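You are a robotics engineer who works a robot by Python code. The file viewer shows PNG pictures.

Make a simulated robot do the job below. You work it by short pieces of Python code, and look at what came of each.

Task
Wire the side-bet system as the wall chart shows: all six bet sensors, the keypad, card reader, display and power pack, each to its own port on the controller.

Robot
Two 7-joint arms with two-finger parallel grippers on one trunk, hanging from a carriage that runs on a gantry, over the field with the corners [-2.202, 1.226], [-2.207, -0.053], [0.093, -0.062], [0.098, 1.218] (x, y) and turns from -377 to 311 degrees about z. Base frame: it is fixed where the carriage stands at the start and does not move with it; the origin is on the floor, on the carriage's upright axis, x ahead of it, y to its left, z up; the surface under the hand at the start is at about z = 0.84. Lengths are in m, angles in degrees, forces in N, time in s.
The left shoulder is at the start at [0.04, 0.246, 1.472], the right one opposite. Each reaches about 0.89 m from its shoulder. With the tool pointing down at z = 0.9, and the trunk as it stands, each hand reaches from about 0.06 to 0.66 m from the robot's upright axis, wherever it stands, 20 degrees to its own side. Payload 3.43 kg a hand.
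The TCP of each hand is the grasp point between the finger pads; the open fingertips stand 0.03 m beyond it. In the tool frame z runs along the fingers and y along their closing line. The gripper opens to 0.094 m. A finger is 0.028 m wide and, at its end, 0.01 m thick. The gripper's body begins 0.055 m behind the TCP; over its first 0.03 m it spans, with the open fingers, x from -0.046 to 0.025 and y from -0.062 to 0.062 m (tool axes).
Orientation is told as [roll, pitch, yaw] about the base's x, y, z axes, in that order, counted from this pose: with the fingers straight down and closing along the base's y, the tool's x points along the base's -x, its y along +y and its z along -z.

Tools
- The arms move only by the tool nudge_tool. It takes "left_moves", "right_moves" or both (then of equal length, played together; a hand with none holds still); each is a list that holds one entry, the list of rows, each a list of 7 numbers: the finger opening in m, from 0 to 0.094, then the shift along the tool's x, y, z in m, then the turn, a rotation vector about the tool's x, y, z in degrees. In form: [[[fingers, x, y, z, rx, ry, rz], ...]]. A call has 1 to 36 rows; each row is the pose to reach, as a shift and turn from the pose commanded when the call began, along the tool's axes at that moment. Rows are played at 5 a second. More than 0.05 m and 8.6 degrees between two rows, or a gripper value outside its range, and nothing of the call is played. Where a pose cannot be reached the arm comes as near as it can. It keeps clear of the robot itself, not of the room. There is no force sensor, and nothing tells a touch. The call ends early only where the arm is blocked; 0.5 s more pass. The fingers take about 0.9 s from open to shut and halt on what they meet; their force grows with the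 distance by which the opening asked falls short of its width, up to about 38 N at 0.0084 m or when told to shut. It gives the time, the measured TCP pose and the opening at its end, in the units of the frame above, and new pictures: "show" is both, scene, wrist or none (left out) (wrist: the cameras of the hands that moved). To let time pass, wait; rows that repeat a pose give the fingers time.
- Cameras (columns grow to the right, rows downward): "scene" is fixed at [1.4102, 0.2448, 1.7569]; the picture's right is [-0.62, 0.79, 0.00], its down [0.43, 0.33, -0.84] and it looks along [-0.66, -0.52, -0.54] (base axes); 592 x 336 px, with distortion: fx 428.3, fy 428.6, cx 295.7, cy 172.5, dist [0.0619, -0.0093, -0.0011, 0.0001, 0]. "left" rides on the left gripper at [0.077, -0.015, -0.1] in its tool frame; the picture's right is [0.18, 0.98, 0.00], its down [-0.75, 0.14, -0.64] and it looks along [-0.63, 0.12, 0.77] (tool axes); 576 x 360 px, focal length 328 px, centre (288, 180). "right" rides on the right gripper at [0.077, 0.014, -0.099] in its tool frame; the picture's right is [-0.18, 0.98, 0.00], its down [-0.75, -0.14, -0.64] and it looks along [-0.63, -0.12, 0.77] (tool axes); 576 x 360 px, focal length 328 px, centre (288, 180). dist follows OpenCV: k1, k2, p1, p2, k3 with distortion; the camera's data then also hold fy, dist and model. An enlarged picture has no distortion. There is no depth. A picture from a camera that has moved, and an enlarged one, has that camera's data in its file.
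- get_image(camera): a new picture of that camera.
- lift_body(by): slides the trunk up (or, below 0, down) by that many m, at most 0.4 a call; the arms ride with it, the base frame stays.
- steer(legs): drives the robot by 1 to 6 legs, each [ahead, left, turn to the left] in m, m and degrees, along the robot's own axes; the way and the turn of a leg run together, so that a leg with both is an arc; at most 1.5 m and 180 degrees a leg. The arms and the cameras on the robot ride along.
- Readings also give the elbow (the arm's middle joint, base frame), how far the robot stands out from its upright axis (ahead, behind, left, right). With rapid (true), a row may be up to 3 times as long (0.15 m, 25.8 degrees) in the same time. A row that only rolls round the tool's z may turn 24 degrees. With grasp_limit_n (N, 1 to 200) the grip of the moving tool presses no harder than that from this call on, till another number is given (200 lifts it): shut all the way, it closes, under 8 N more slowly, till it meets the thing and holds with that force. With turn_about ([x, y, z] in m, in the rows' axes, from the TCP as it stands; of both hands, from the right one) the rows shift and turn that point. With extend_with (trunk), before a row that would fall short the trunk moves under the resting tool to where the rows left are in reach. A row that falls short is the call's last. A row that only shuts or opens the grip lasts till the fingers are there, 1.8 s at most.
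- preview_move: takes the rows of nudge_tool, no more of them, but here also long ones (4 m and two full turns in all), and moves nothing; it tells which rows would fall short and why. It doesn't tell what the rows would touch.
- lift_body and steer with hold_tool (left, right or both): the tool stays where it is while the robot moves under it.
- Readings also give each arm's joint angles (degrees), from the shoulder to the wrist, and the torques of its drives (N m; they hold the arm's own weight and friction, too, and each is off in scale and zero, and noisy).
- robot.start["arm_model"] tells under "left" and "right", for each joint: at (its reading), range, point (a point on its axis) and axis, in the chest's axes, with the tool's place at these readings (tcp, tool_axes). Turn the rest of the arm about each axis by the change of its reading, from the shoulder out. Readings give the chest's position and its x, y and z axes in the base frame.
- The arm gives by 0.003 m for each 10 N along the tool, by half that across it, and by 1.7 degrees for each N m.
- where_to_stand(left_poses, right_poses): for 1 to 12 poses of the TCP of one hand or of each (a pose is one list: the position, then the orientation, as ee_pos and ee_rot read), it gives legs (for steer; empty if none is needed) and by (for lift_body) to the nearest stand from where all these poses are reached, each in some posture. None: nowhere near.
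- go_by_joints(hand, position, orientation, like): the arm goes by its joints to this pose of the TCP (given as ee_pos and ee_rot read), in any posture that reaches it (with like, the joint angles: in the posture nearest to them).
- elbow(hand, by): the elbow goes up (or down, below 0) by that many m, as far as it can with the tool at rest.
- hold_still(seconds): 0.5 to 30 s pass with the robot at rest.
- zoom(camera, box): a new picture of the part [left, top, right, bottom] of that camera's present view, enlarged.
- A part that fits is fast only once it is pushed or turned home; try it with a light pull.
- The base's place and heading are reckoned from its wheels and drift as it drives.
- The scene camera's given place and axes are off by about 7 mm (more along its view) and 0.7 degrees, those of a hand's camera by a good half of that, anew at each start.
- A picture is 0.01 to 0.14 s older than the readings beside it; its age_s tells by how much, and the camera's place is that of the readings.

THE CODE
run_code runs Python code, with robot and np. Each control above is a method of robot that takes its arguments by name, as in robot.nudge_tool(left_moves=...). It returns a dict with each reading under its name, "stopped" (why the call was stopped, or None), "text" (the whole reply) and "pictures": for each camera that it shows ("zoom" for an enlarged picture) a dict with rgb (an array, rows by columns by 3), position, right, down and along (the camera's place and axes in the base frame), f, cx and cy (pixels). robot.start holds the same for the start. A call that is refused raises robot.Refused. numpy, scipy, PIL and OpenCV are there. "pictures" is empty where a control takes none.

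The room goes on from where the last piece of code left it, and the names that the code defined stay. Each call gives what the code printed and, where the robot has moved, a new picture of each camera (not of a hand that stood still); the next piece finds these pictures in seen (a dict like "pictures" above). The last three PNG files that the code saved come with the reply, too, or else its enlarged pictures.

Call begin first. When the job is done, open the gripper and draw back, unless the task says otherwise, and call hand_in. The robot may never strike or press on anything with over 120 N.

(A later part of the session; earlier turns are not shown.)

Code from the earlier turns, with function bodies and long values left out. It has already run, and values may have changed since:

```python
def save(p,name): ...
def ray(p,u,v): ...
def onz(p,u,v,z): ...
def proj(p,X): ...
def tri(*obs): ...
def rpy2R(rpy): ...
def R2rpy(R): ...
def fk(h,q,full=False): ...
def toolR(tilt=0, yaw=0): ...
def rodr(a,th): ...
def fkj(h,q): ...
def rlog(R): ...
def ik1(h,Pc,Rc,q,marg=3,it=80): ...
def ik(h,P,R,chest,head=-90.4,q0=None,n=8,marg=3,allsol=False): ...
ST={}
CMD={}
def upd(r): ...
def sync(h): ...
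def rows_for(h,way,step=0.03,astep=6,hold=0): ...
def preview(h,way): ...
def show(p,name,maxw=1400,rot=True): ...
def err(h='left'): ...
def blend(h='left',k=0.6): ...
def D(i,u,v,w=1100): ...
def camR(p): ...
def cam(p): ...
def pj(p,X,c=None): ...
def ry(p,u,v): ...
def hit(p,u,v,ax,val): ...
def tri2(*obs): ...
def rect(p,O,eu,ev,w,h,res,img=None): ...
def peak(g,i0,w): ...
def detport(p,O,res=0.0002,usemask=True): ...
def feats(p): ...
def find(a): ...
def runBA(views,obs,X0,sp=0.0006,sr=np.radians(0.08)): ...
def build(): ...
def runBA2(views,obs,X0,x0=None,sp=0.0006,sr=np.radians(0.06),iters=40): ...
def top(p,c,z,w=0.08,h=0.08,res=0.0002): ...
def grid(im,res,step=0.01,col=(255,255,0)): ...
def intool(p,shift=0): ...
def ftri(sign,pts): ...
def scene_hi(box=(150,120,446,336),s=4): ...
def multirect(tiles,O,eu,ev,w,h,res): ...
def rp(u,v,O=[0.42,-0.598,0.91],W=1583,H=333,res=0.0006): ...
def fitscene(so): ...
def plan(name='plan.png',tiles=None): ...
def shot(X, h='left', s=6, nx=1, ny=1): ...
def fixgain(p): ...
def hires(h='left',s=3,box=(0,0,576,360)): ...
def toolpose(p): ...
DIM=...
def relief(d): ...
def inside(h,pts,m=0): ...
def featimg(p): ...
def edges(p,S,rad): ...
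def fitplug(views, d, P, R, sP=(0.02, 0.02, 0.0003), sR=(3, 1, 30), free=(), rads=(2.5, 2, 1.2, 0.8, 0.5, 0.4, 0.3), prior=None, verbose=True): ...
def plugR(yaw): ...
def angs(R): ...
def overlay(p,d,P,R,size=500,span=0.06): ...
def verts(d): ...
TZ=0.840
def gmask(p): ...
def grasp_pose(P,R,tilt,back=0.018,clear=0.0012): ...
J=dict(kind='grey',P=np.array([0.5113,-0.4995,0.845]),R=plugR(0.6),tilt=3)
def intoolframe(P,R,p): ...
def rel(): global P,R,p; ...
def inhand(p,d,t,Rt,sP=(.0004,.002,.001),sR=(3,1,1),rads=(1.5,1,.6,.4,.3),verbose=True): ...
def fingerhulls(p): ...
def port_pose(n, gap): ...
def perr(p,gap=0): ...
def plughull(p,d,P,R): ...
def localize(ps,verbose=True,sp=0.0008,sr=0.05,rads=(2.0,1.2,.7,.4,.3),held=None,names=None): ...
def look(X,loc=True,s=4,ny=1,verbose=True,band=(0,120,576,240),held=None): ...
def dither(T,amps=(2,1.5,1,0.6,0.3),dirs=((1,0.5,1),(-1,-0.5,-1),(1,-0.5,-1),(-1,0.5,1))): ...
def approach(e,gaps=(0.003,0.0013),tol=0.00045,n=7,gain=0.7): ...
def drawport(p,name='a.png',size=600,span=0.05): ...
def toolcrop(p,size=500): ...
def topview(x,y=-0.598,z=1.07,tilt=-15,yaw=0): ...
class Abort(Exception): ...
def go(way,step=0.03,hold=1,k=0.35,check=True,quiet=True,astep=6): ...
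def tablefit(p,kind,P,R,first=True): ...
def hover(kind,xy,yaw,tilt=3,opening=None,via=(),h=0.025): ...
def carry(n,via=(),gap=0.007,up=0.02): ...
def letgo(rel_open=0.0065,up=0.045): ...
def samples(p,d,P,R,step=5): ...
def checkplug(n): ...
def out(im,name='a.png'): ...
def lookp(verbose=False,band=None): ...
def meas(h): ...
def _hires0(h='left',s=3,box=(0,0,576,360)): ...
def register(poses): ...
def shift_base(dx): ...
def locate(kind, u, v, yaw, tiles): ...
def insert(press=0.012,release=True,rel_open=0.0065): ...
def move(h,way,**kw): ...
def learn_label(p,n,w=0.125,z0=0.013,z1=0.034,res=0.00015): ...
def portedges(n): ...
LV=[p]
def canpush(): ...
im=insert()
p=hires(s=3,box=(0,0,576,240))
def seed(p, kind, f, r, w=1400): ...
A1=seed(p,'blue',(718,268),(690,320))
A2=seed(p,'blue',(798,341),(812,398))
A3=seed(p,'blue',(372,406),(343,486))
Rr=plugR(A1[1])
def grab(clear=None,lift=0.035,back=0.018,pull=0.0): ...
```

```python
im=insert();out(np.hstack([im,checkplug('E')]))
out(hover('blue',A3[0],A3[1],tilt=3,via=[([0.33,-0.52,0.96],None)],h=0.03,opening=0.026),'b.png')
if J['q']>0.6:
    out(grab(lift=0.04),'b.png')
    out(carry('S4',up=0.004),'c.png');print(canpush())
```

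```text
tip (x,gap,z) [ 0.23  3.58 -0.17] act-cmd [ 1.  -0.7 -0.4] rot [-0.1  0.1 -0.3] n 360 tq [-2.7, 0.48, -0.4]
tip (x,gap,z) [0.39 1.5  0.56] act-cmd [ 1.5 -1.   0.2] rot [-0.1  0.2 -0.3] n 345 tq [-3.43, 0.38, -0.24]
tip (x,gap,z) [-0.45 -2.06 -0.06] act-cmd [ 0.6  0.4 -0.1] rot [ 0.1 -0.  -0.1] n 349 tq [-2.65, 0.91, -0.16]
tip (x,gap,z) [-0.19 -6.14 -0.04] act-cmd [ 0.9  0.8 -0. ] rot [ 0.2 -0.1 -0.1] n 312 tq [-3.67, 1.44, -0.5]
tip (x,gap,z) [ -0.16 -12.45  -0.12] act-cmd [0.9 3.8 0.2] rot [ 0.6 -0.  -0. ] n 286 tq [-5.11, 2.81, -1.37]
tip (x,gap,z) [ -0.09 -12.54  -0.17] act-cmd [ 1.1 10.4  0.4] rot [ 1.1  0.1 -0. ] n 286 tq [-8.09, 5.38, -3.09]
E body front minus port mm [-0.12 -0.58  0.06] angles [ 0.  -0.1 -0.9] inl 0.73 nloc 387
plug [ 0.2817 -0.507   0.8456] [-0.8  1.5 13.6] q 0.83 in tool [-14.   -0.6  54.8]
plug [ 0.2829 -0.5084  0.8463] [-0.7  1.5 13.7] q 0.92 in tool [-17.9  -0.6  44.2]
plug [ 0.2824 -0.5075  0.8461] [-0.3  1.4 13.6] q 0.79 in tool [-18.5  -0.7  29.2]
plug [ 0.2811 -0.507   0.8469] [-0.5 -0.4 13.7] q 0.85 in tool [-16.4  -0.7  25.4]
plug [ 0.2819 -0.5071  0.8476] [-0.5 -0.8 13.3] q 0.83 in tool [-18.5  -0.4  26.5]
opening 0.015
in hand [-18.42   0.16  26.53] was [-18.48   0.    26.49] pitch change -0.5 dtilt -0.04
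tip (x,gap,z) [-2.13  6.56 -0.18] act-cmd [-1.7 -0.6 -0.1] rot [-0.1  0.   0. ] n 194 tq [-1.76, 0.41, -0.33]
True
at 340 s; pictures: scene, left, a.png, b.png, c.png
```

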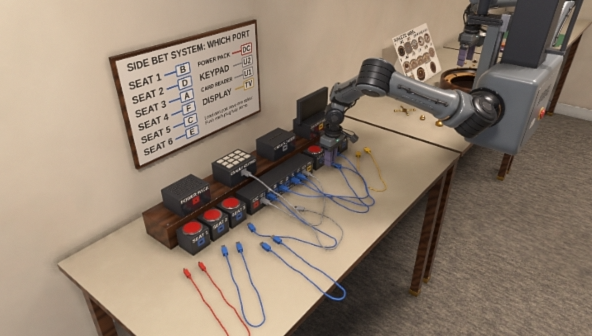

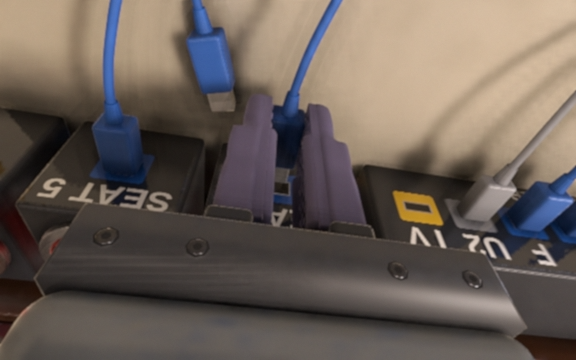

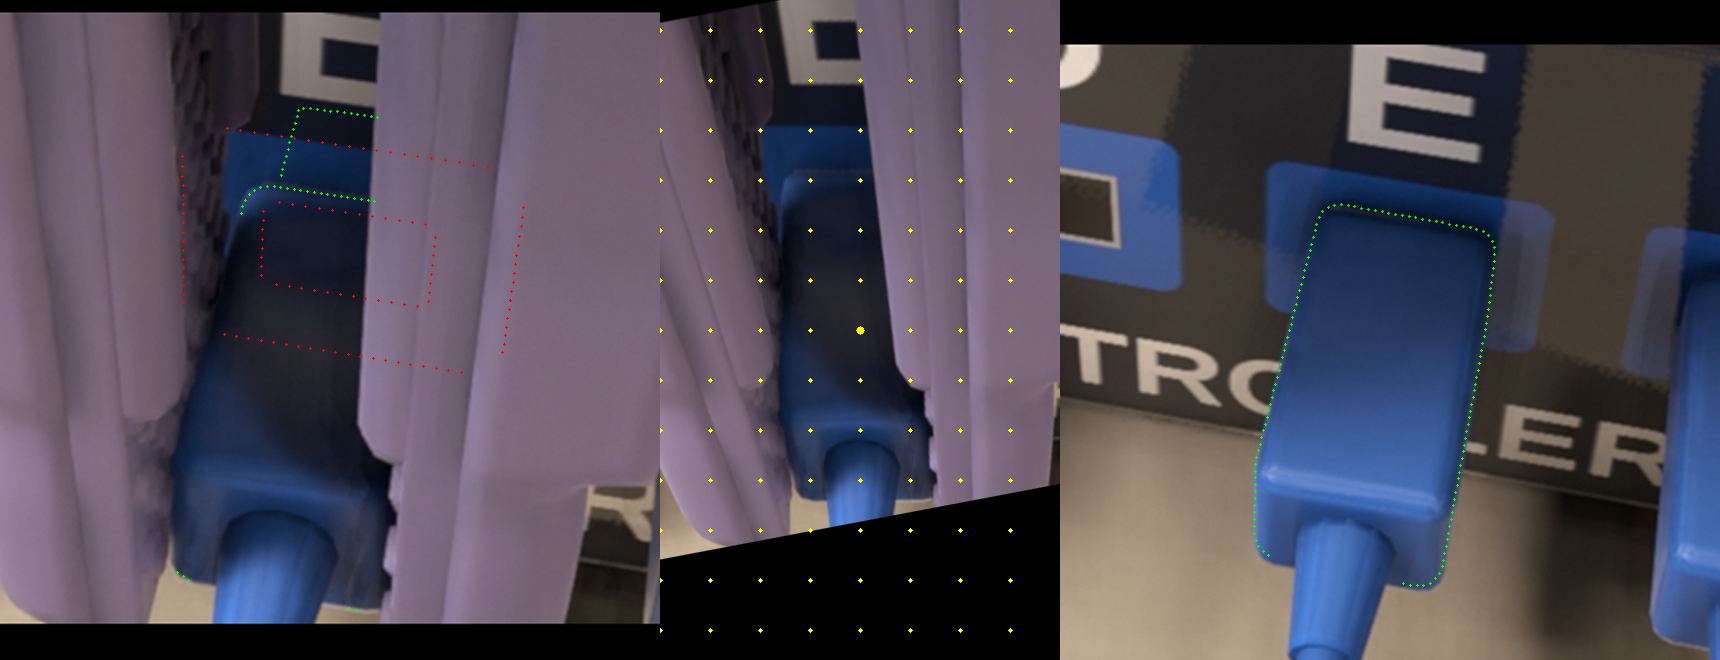

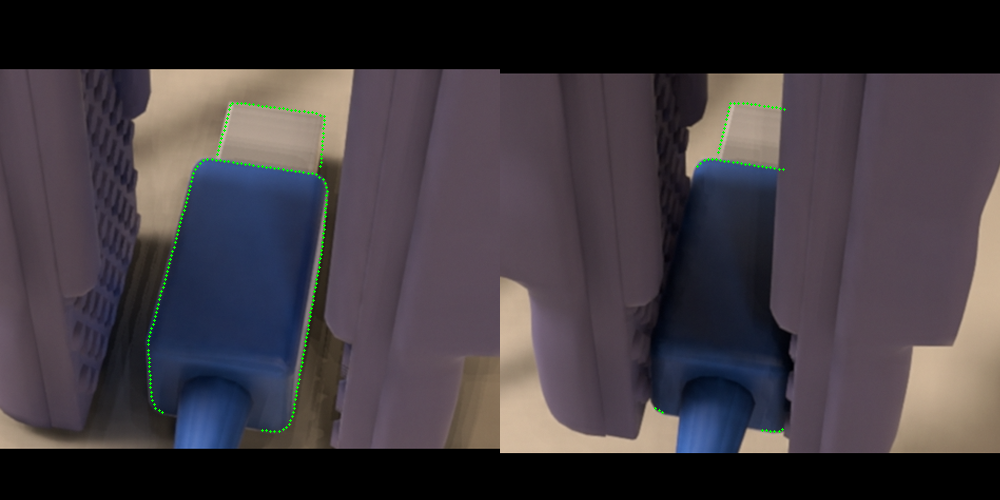

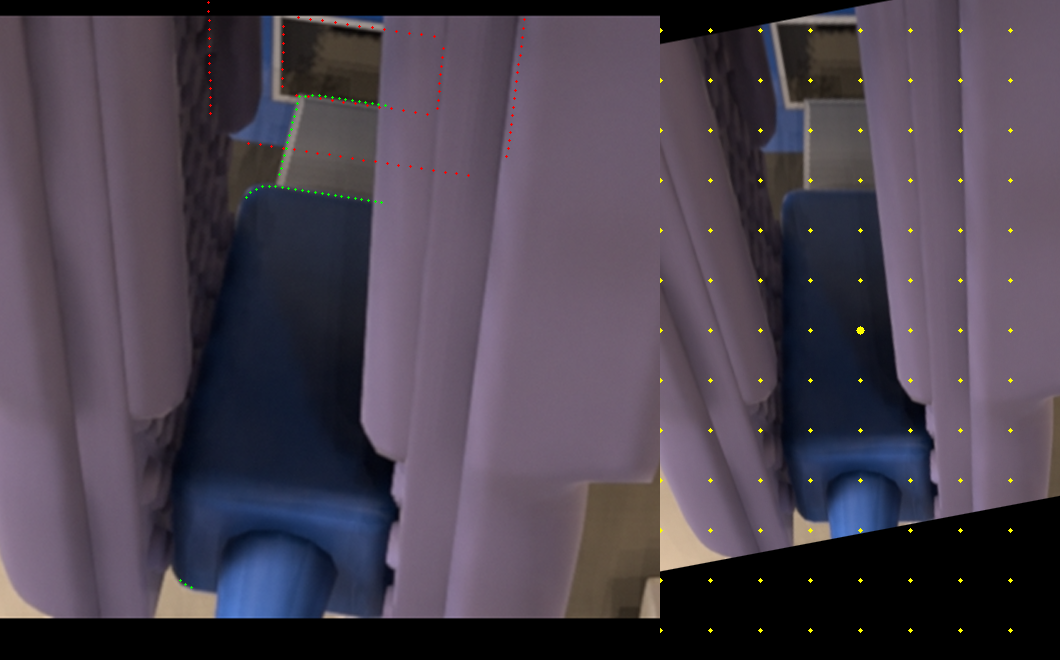

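```python
im=insert();out(np.hstack([im,checkplug('S4')]))
go([([0.2,-0.49,0.99],toolR(12),0.094)])
shift_base(-0.17)
p=register([([0.08,-0.47,0.98],toolR(14))]);YV=[p]
for P,R in (([0.03,-0.50,0.94],toolR(10,-45)),([-0.02,-0.48,0.95],toolR(15,5))):
    go([(P,R)],hold=2);p=hires(s=3,box=(0,0,576,240));localize(p);YV.append(p)
show(YV[2],'b.png');tl=plan('c.png')
```

```text
tip (x,gap,z) [0.33 3.95 0.41] act-cmd [-1.4  0.4  0.3] rot [-0.1  0.  -0. ] n 172 tq [-2.57, 0.32, -0.34]
tip (x,gap,z) [ 0.1   1.36 -0.  ] act-cmd [-1.4 -0.2  0. ] rot [-0.1  0.  -0. ] n 182 tq [-2.48, 0.31, -0.25]
tip (x,gap,z) [ 0.47 -2.6  -0.02] act-cmd [-1.   0.7  0.2] rot [ 0.2  0.  -0. ] n 191 tq [-4.14, 0.6, -0.8]
tip (x,gap,z) [ 0.45 -6.32 -0.06] act-cmd [-1.1  1.5  0.2] rot [ 0.3 -0.   0. ] n 183 tq [-4.34, 0.96, -1.06]
tip (x,gap,z) [  0.45 -12.62  -0.18] act-cmd [-1.   4.6  0.1] rot [ 0.4  0.  -0. ] n 151 tq [-6.06, 1.43, -1.82]
tip (x,gap,z) [  0.5  -12.68  -0.4 ] act-cmd [-0.9 11.2  0.3] rot [ 1.2  0.  -0.2] n 144 tq [-10.97, 3.59, -4.52]
S4 body front minus port mm [ 0.5  -0.6   0.04] angles [ 0.   0.7 -0.5] inl 0.77 nloc 225
None [-0.3039, -0.0519, -90.5] [-0.3093, -0.0506, 1.1815]
loc [('D', 17), ('E', 17), ('F', 15), ('S4', 9), ('S5', 40), ('S6', 93), ('TV', 20), ('U2', 41)] inl 0.85 [-1.55 -0.61  0.29] [0.03 0.03 0.11] sd [0.21 0.56 0.64]
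yaw [0.11] shift [-1.5 -0.6  0.3]
loc [('S5', 42), ('S6', 73)] inl 0.90 [-0.13 -0.6   0.17] [ 0.   -0.01 -0.  ] sd [0.2  0.18 0.18]
loc [('S6', 94), ('TV', 62), ('U2', 8)] inl 0.73 [ 0.1  -0.05  0.03] [ 0.02 -0.04 -0.05] sd [0.15 0.28 0.25]
at 361 s; pictures: scene, right, left, a.png, b.png, c.png
```

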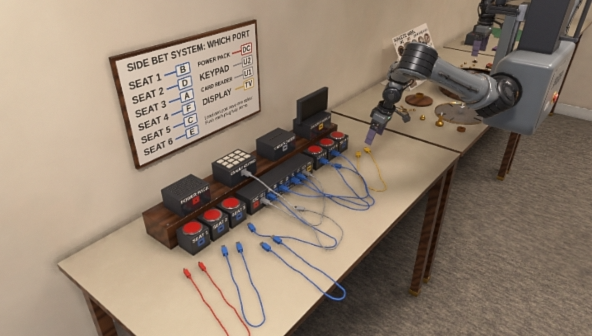

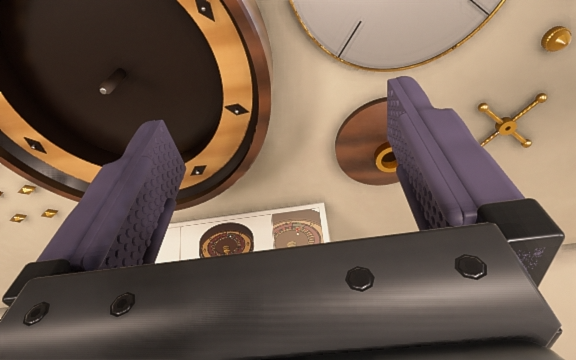

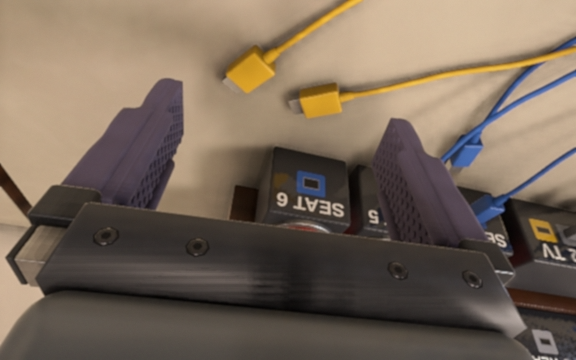

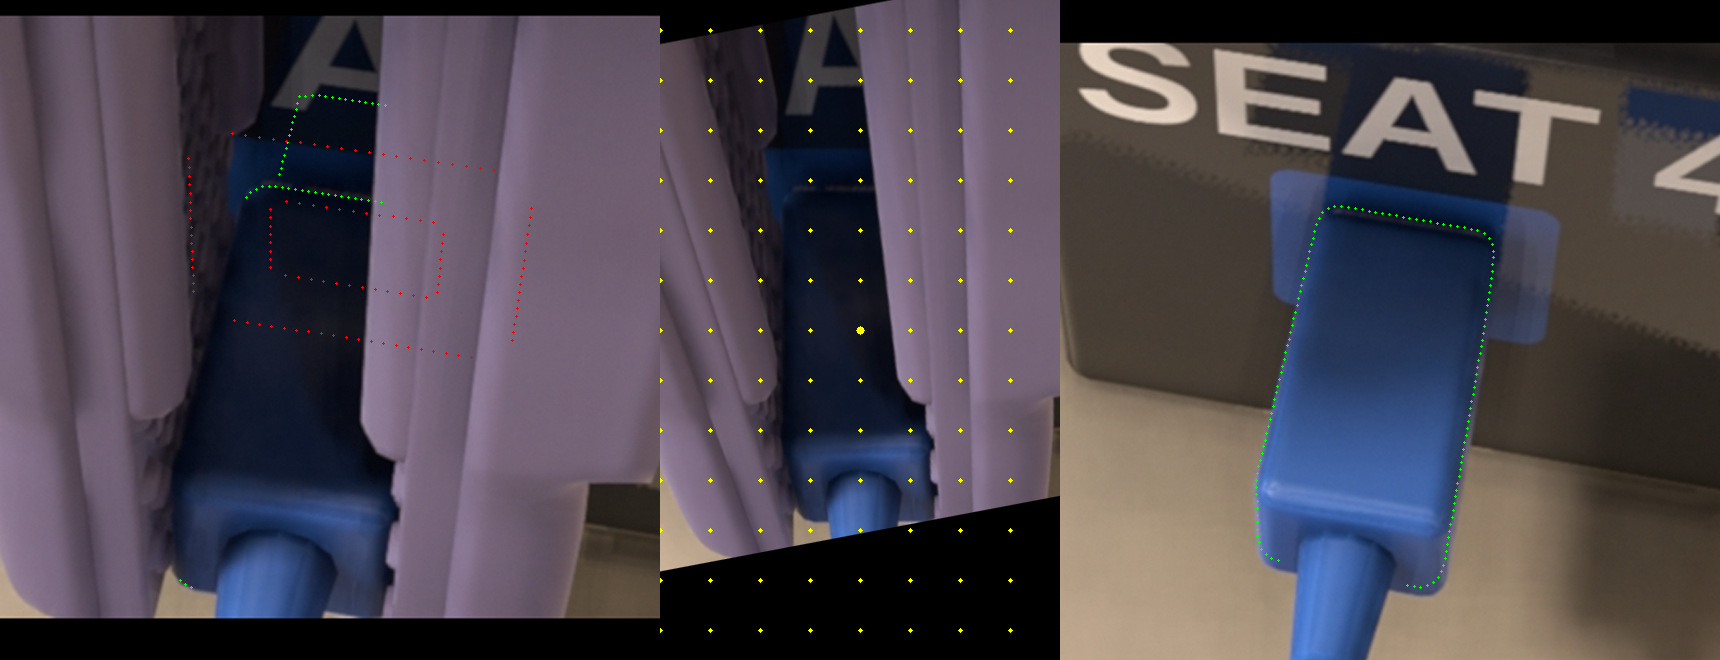

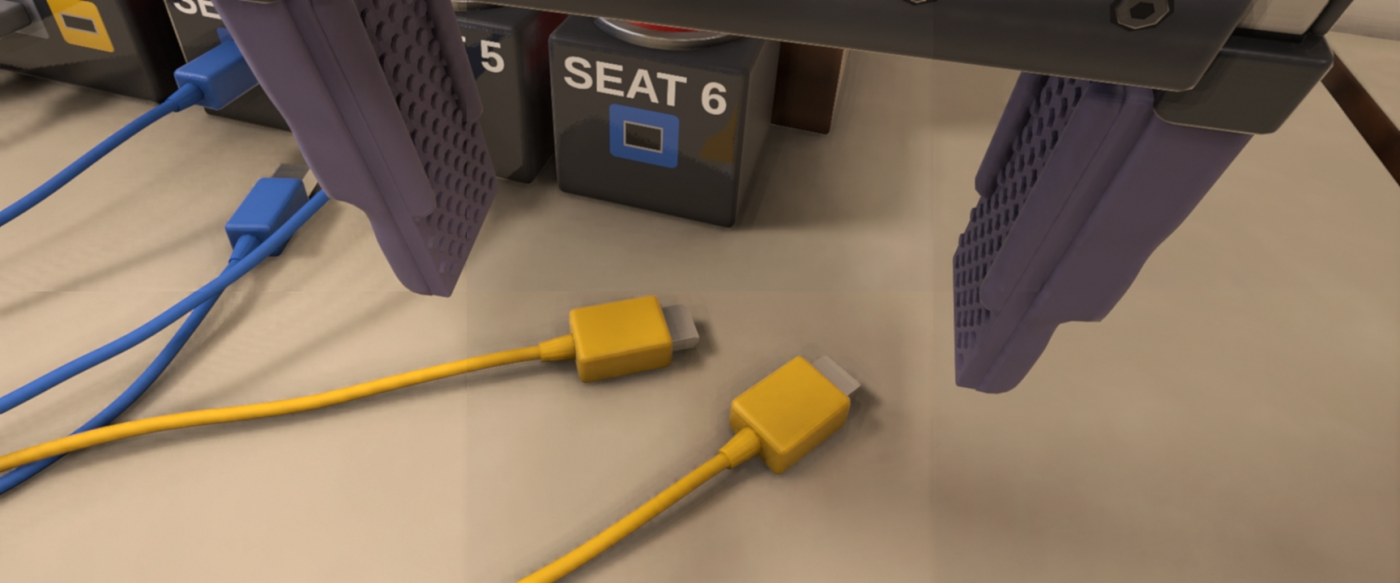

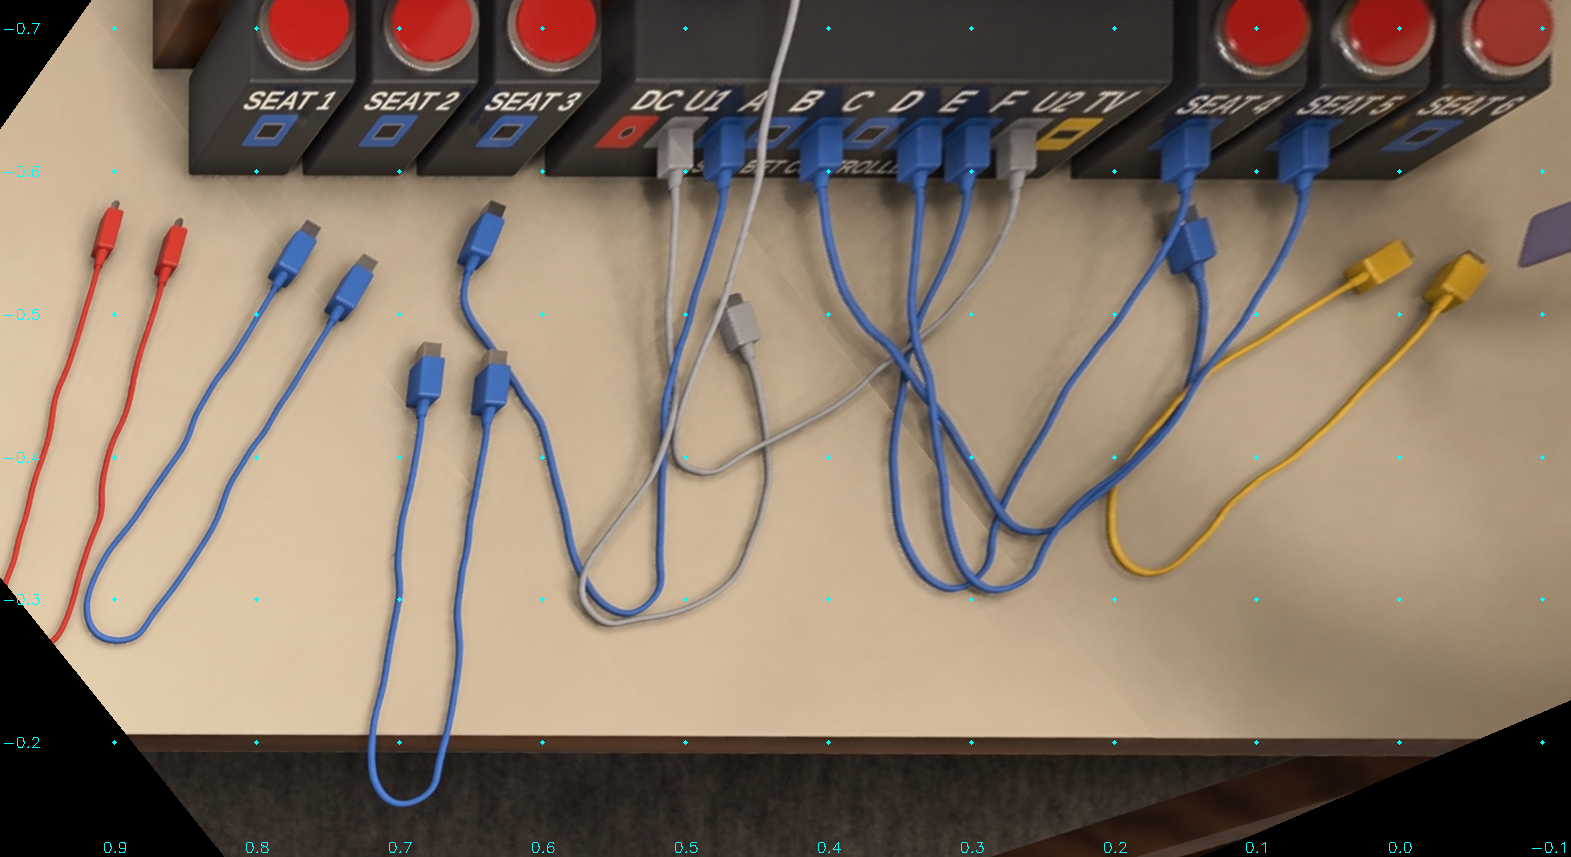

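```python
Y1=seed(YV[2],'yellow',(666,316),(576,328));Y2=seed(YV[2],'yellow',(826,377),(757,422))
res=[]
for Y in (Y1,Y2):
    d1,P,R,_=fitplug(YV,dict(DIM['yellow'],H=.0115),[*Y[0],0.8457],plugR(Y[1]),sP=(.01,.01,.002),sR=(1,.5,20),free=('W','L','H','l','w'),rads=(2,1.5,1,.8,.5,.4,.3));res.append((d1,P,R))
out(np.vstack([np.hstack([overlay(p,*r_,400) for p in YV]) for r_ in res]),'b.png')
for k in('W','L','H','l','w'):DIM['yellow'][k]=np.mean([r_[0][k] for r_ in res])
print(DIM['yellow'])
out(hover('yellow',res[0][1][:2],angs(res[0][2])[2],tilt=3,opening=0.032,h=0.03));print(ST['left_joint angles'])
```

```text
fit P [ 0.004  -0.5395  0.8456] ang(pitch,roll,yaw) [  0.2   1.4 -58.2] inl 0.60 n 152 sd [0.33 0.09 0.38] [0.59 0.75 0.47] {}
fit P [-0.046  -0.5323  0.8459] ang(pitch,roll,yaw) [ -1.4   0.8 -34.2] inl 0.79 n 157 sd [0.19 0.24 0.34] [0.57 0.7  0.33] {}
fit P [ 0.0041 -0.5392  0.8459] ang(pitch,roll,yaw) [ -0.   -0.2 -58.3] inl 0.85 n 423 sd [0.07 0.06 0.1 ] [0.34 0.38 0.23] {'W': np.float64(20.71), 'L': np.float64(27.71), 'H': np.float64(11.61), 'l': np.float64(9.25), 'w': np.float64(14.03)}
fit P [-0.0459 -0.5321  0.8458] ang(pitch,roll,yaw) [ -0.1   0.2 -35. ] inl 0.78 n 442 sd [0.04 0.08 0.11] [0.4  0.29 0.12] {'W': np.float64(20.58), 'L': np.float64(27.54), 'H': np.float64(11.9), 'l': np.float64(9.0), 'w': np.float64(14.1)}
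{'W': np.float64(0.02064333694108736), 'L': np.float64(0.027628477944706874), 'H': np.float64(0.01175427135227632), 'r': 0.002, 'w': np.float64(0.014064092373170606), 'l': np.float64(0.009123374390551185), 'h': 0.0045, 'c': 0.0012, 'cl': 0.0016}
plug [ 0.0035 -0.5388  0.8464] [  0.3   0.7 -58.2] q 0.98 in tool [-17.   -0.4  56.7]
[-49.8, 138.3, 26.8, 108.1, -46.9, 18.1, 89.4]
at 365 s; pictures: scene, left, b.png, a.png
```

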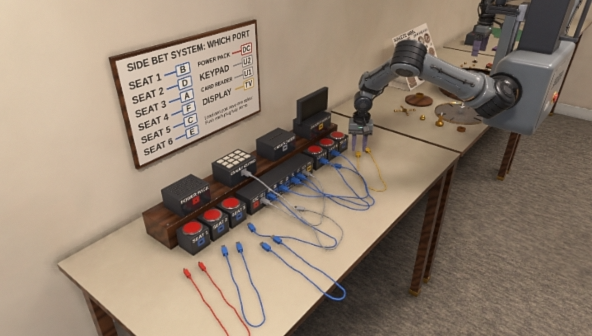

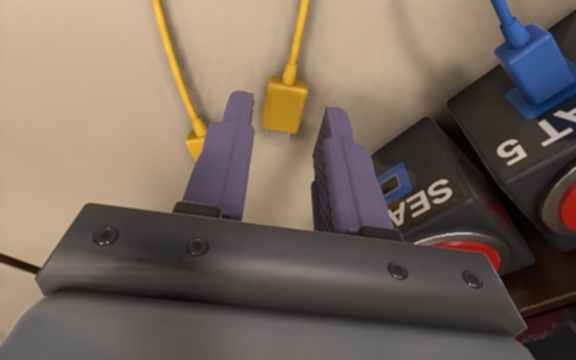

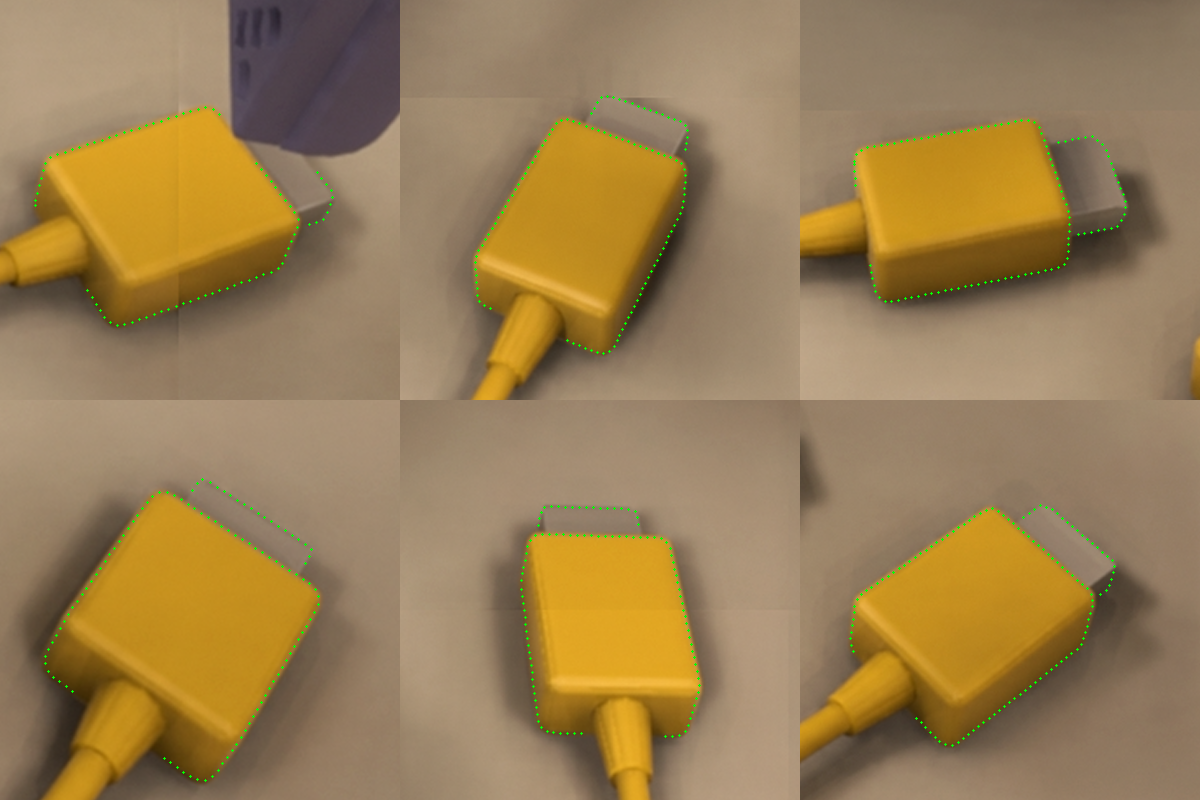

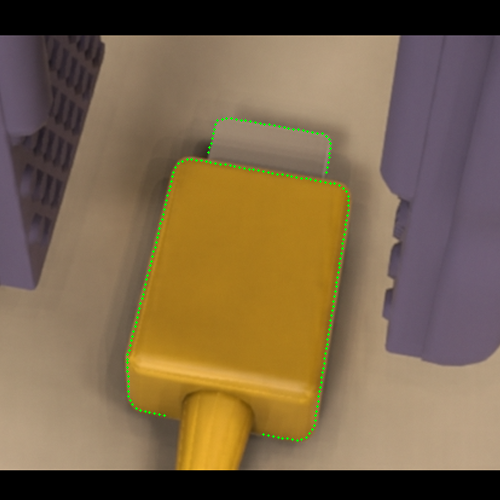

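```python
out(grab(lift=0.065))
J['port']='TV';T,Rt=port_pose('TV',0.02)
go([([0.07,-0.53,0.945],toolR(3,-30),None,0.012),([0.17,-0.53,0.945],Rt,None,0.012),([0.25,-0.53,0.94],Rt,None,0.012)]);print(ST['left_joint torques']);tl=plan('c.png')
```

```text
plug [ 0.004  -0.5386  0.8456] [  0.3   0.9 -58.1] q 0.92 in tool [-17.3  -0.3  43.7]
plug [ 0.0038 -0.5395  0.8458] [  0.6   0.9 -58.2] q 0.87 in tool [-19.1   1.3  27.5]
opening 0.0197
in hand [-18.91   0.06  27.38] was [-19.05   0.    27.49] pitch change 0.4 dtilt -0.2
[14.03, 10.33, 7.92, -2.73, 0.27, -0.29, 0.12]
at 375 s; pictures: scene, left, a.png, c.png
```

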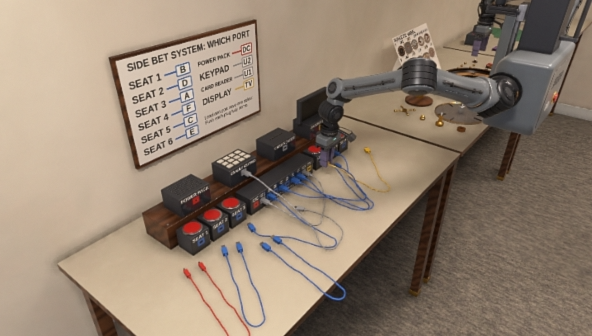

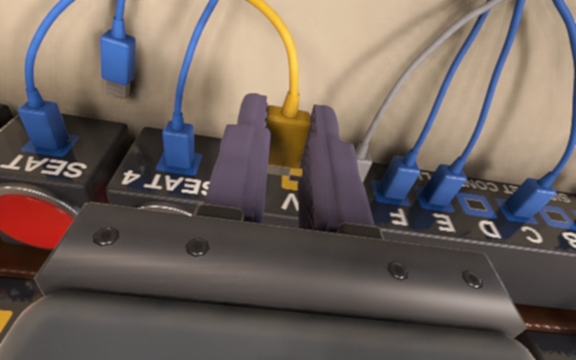

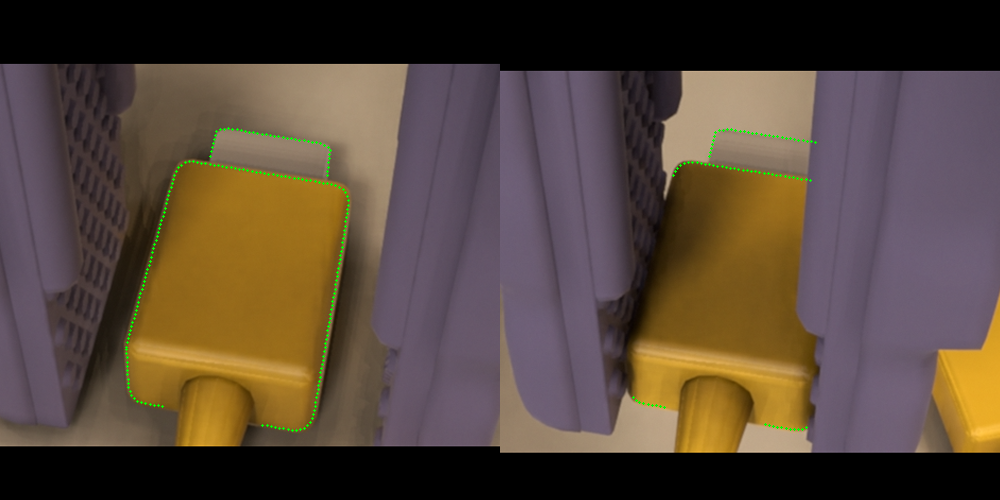

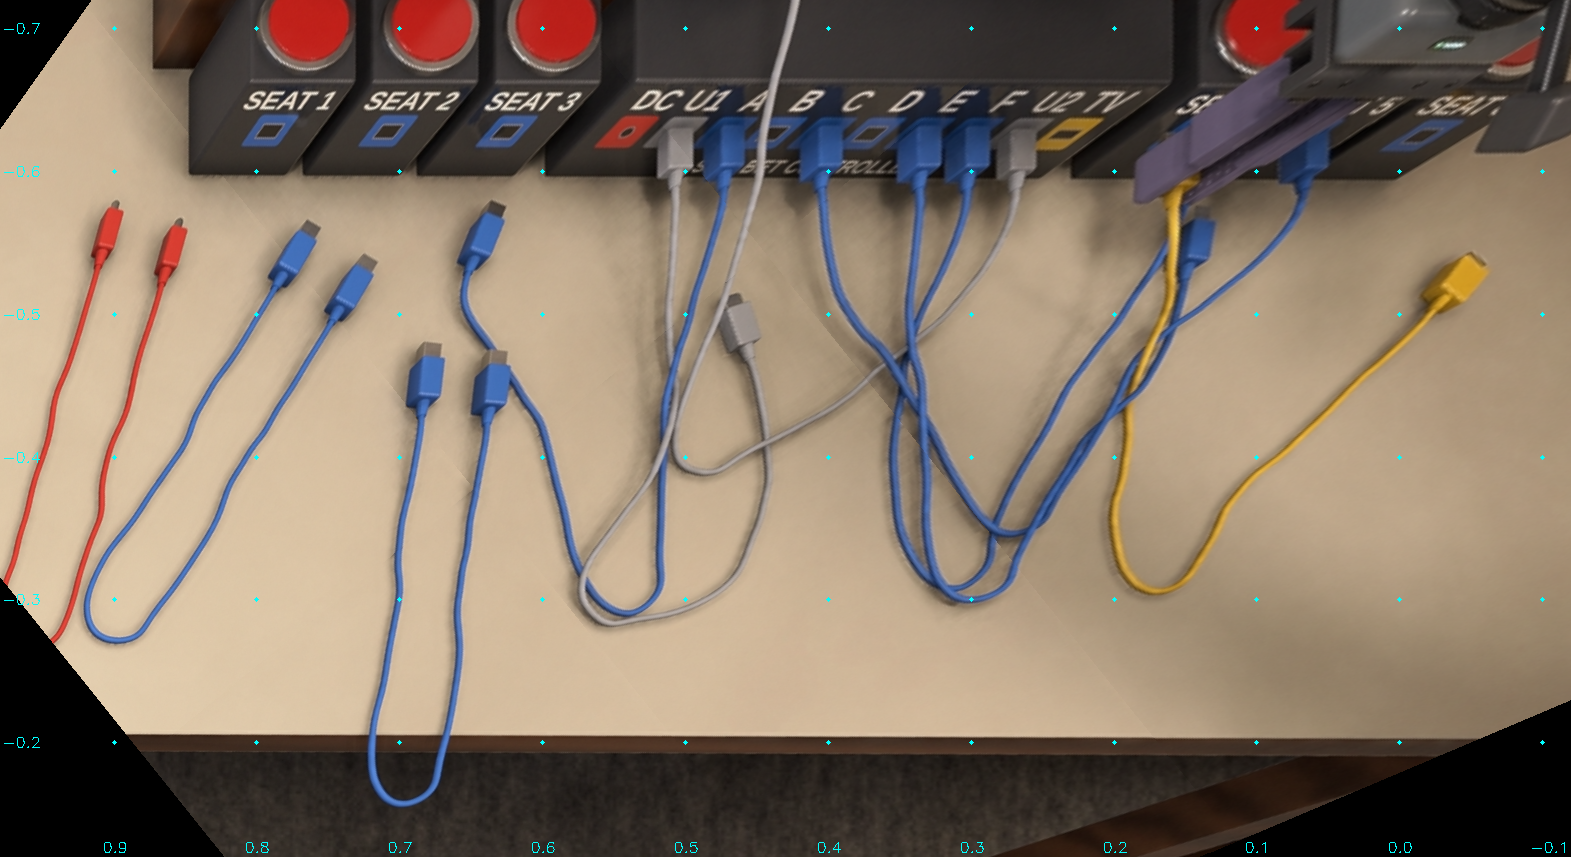

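```python
out(carry('TV',up=0.025),'b.png');print(canpush());show(J['p']['wide'],'a.png');tl=plan('c.png')
```

```text
tip (x,gap,z) [ 2.18  5.43 -0.36] act-cmd [ 2.1 -1.4 -0.2] rot [ 0.1  0.1 -0.1] n 245 tq [-3.85, 0.36, -0.31]
True
at 377 s; pictures: scene, left, b.png, a.png, c.png
```

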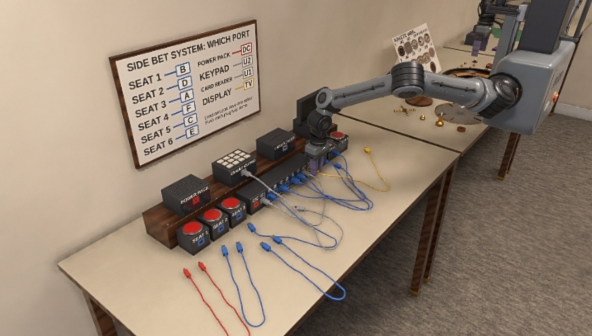

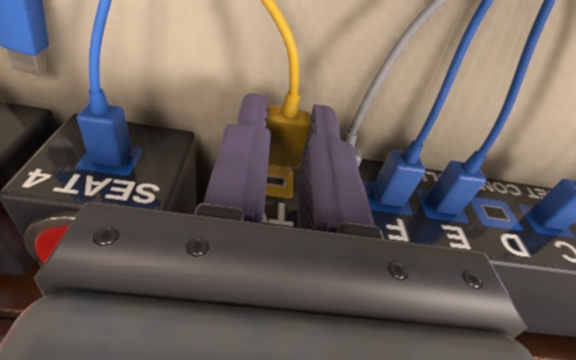

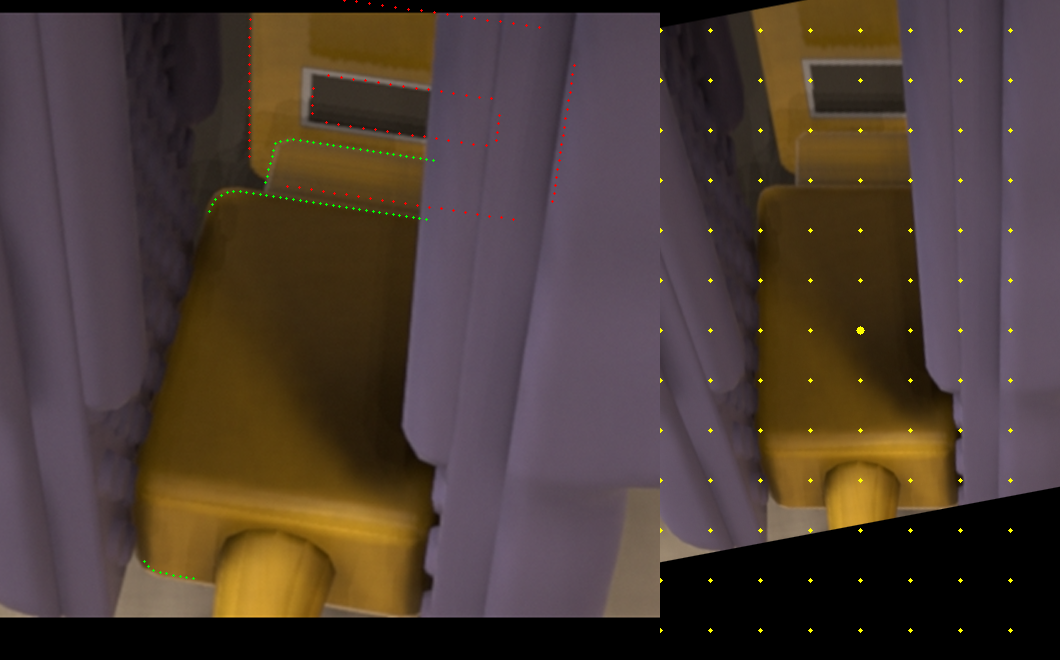

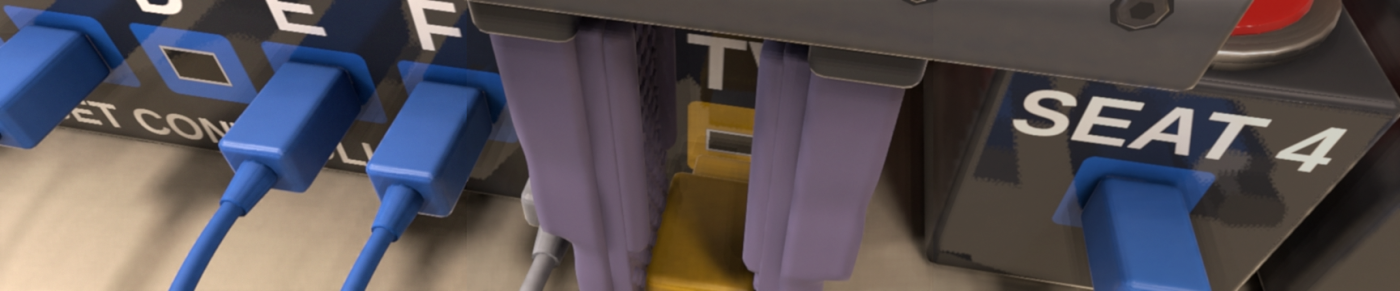

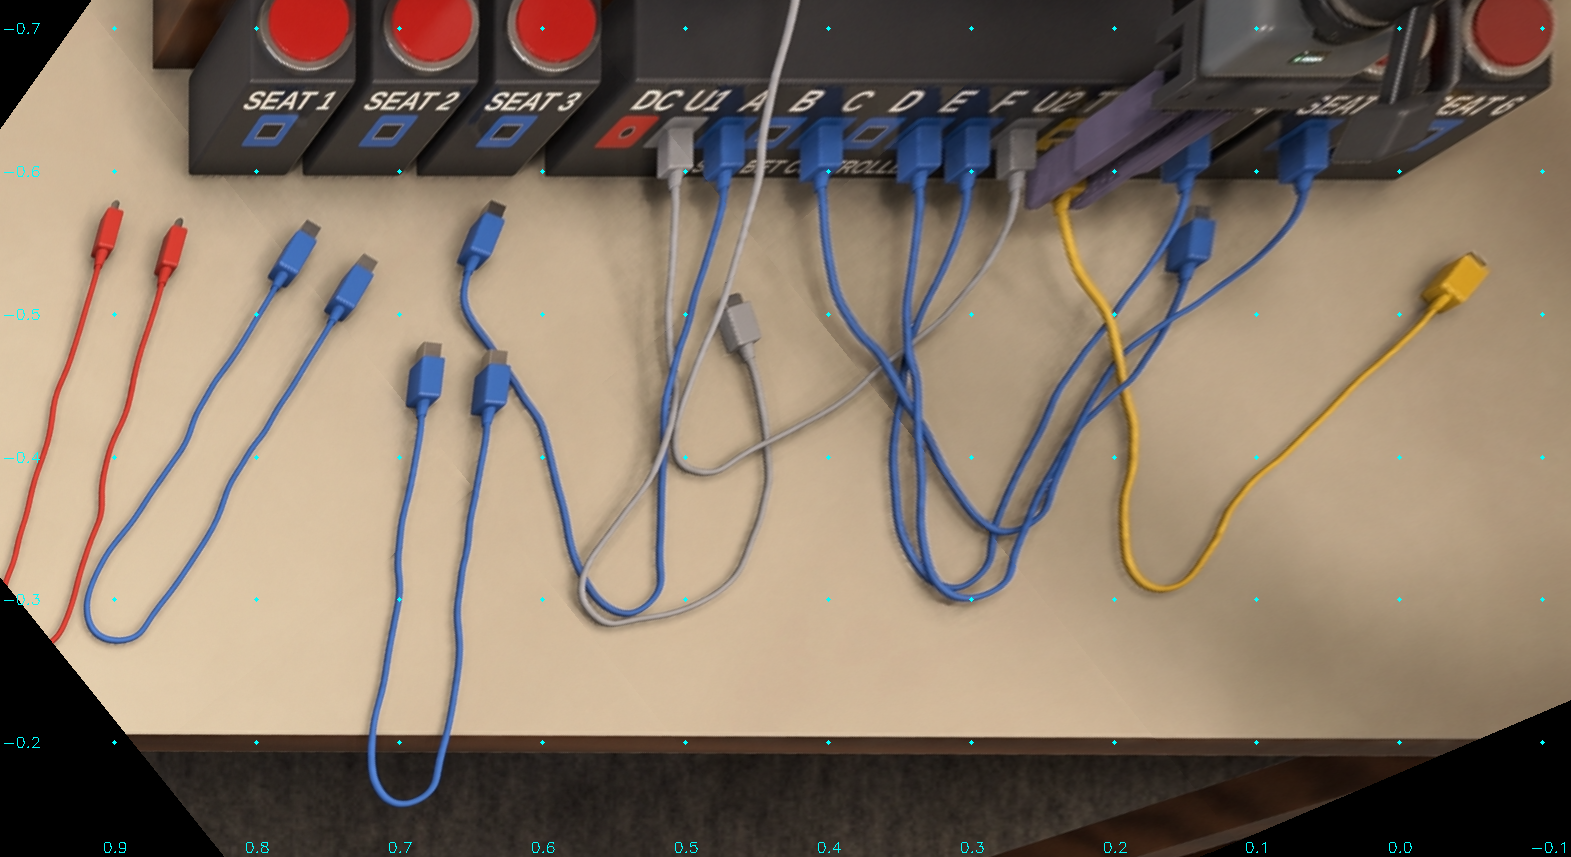

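```python
im=insert(rel_open=0.0035);out(np.hstack([im,checkplug('TV')]))
go([([0.25,-0.54,0.98],toolR(8),0.094),([0.15,-0.50,0.97],toolR(8))],hold=2);p=hires(s=3,box=(0,0,576,240));localize(p);show(p,'b.png');tl=plan('c.png')
```

```text
tip (x,gap,z) [-1.37  2.78 -0.58] act-cmd [ 0.7 -1.7 -0.7] rot [ 0.1  0.1 -0. ] n 210 tq [-4.12, 0.24, -0.26]
tip (x,gap,z) [-0.22  1.09  0.49] act-cmd [ 1.2 -2.1  0.2] rot [ 0.2  0.1 -0.1] n 212 tq [-4.01, 0.23, -0.26]
tip (x,gap,z) [-0.44 -2.24 -0.28] act-cmd [ 1.  -0.6 -0.4] rot [0.2 0.1 0. ] n 180 tq [-4.27, 1.19, -0.38]
tip (x,gap,z) [-0.03 -4.24 -0.27] act-cmd [ 1.4  1.8 -0.2] rot [0.5 0.2 0. ] n 182 tq [-5.29, 2.08, -0.71]
tip (x,gap,z) [ 0.24 -9.17 -0.36] act-cmd [ 1.6  2.9 -0.2] rot [0.7 0.1 0.1] n 161 tq [-5.08, 2.88, -1.13]
tip (x,gap,z) [ 0.23 -9.25 -0.42] act-cmd [ 1.6  9.7 -0.1] rot [1.  0.1 0.1] n 159 tq [-6.97, 5.13, -2.02]
TV body front minus port mm [-0.04  0.1   0.05] angles [ 0.3  0.7 -0.1] inl 0.96 nloc 210
loc [('D', 52), ('E', 13), ('F', 21), ('S4', 37), ('S5', 41)] inl 0.73 [ 1.09 -0.66  0.2 ] [-0.    0.01 -0.04] sd [0.16 0.19 0.19]
at 391 s; pictures: scene, left, a.png, b.png, c.png
```

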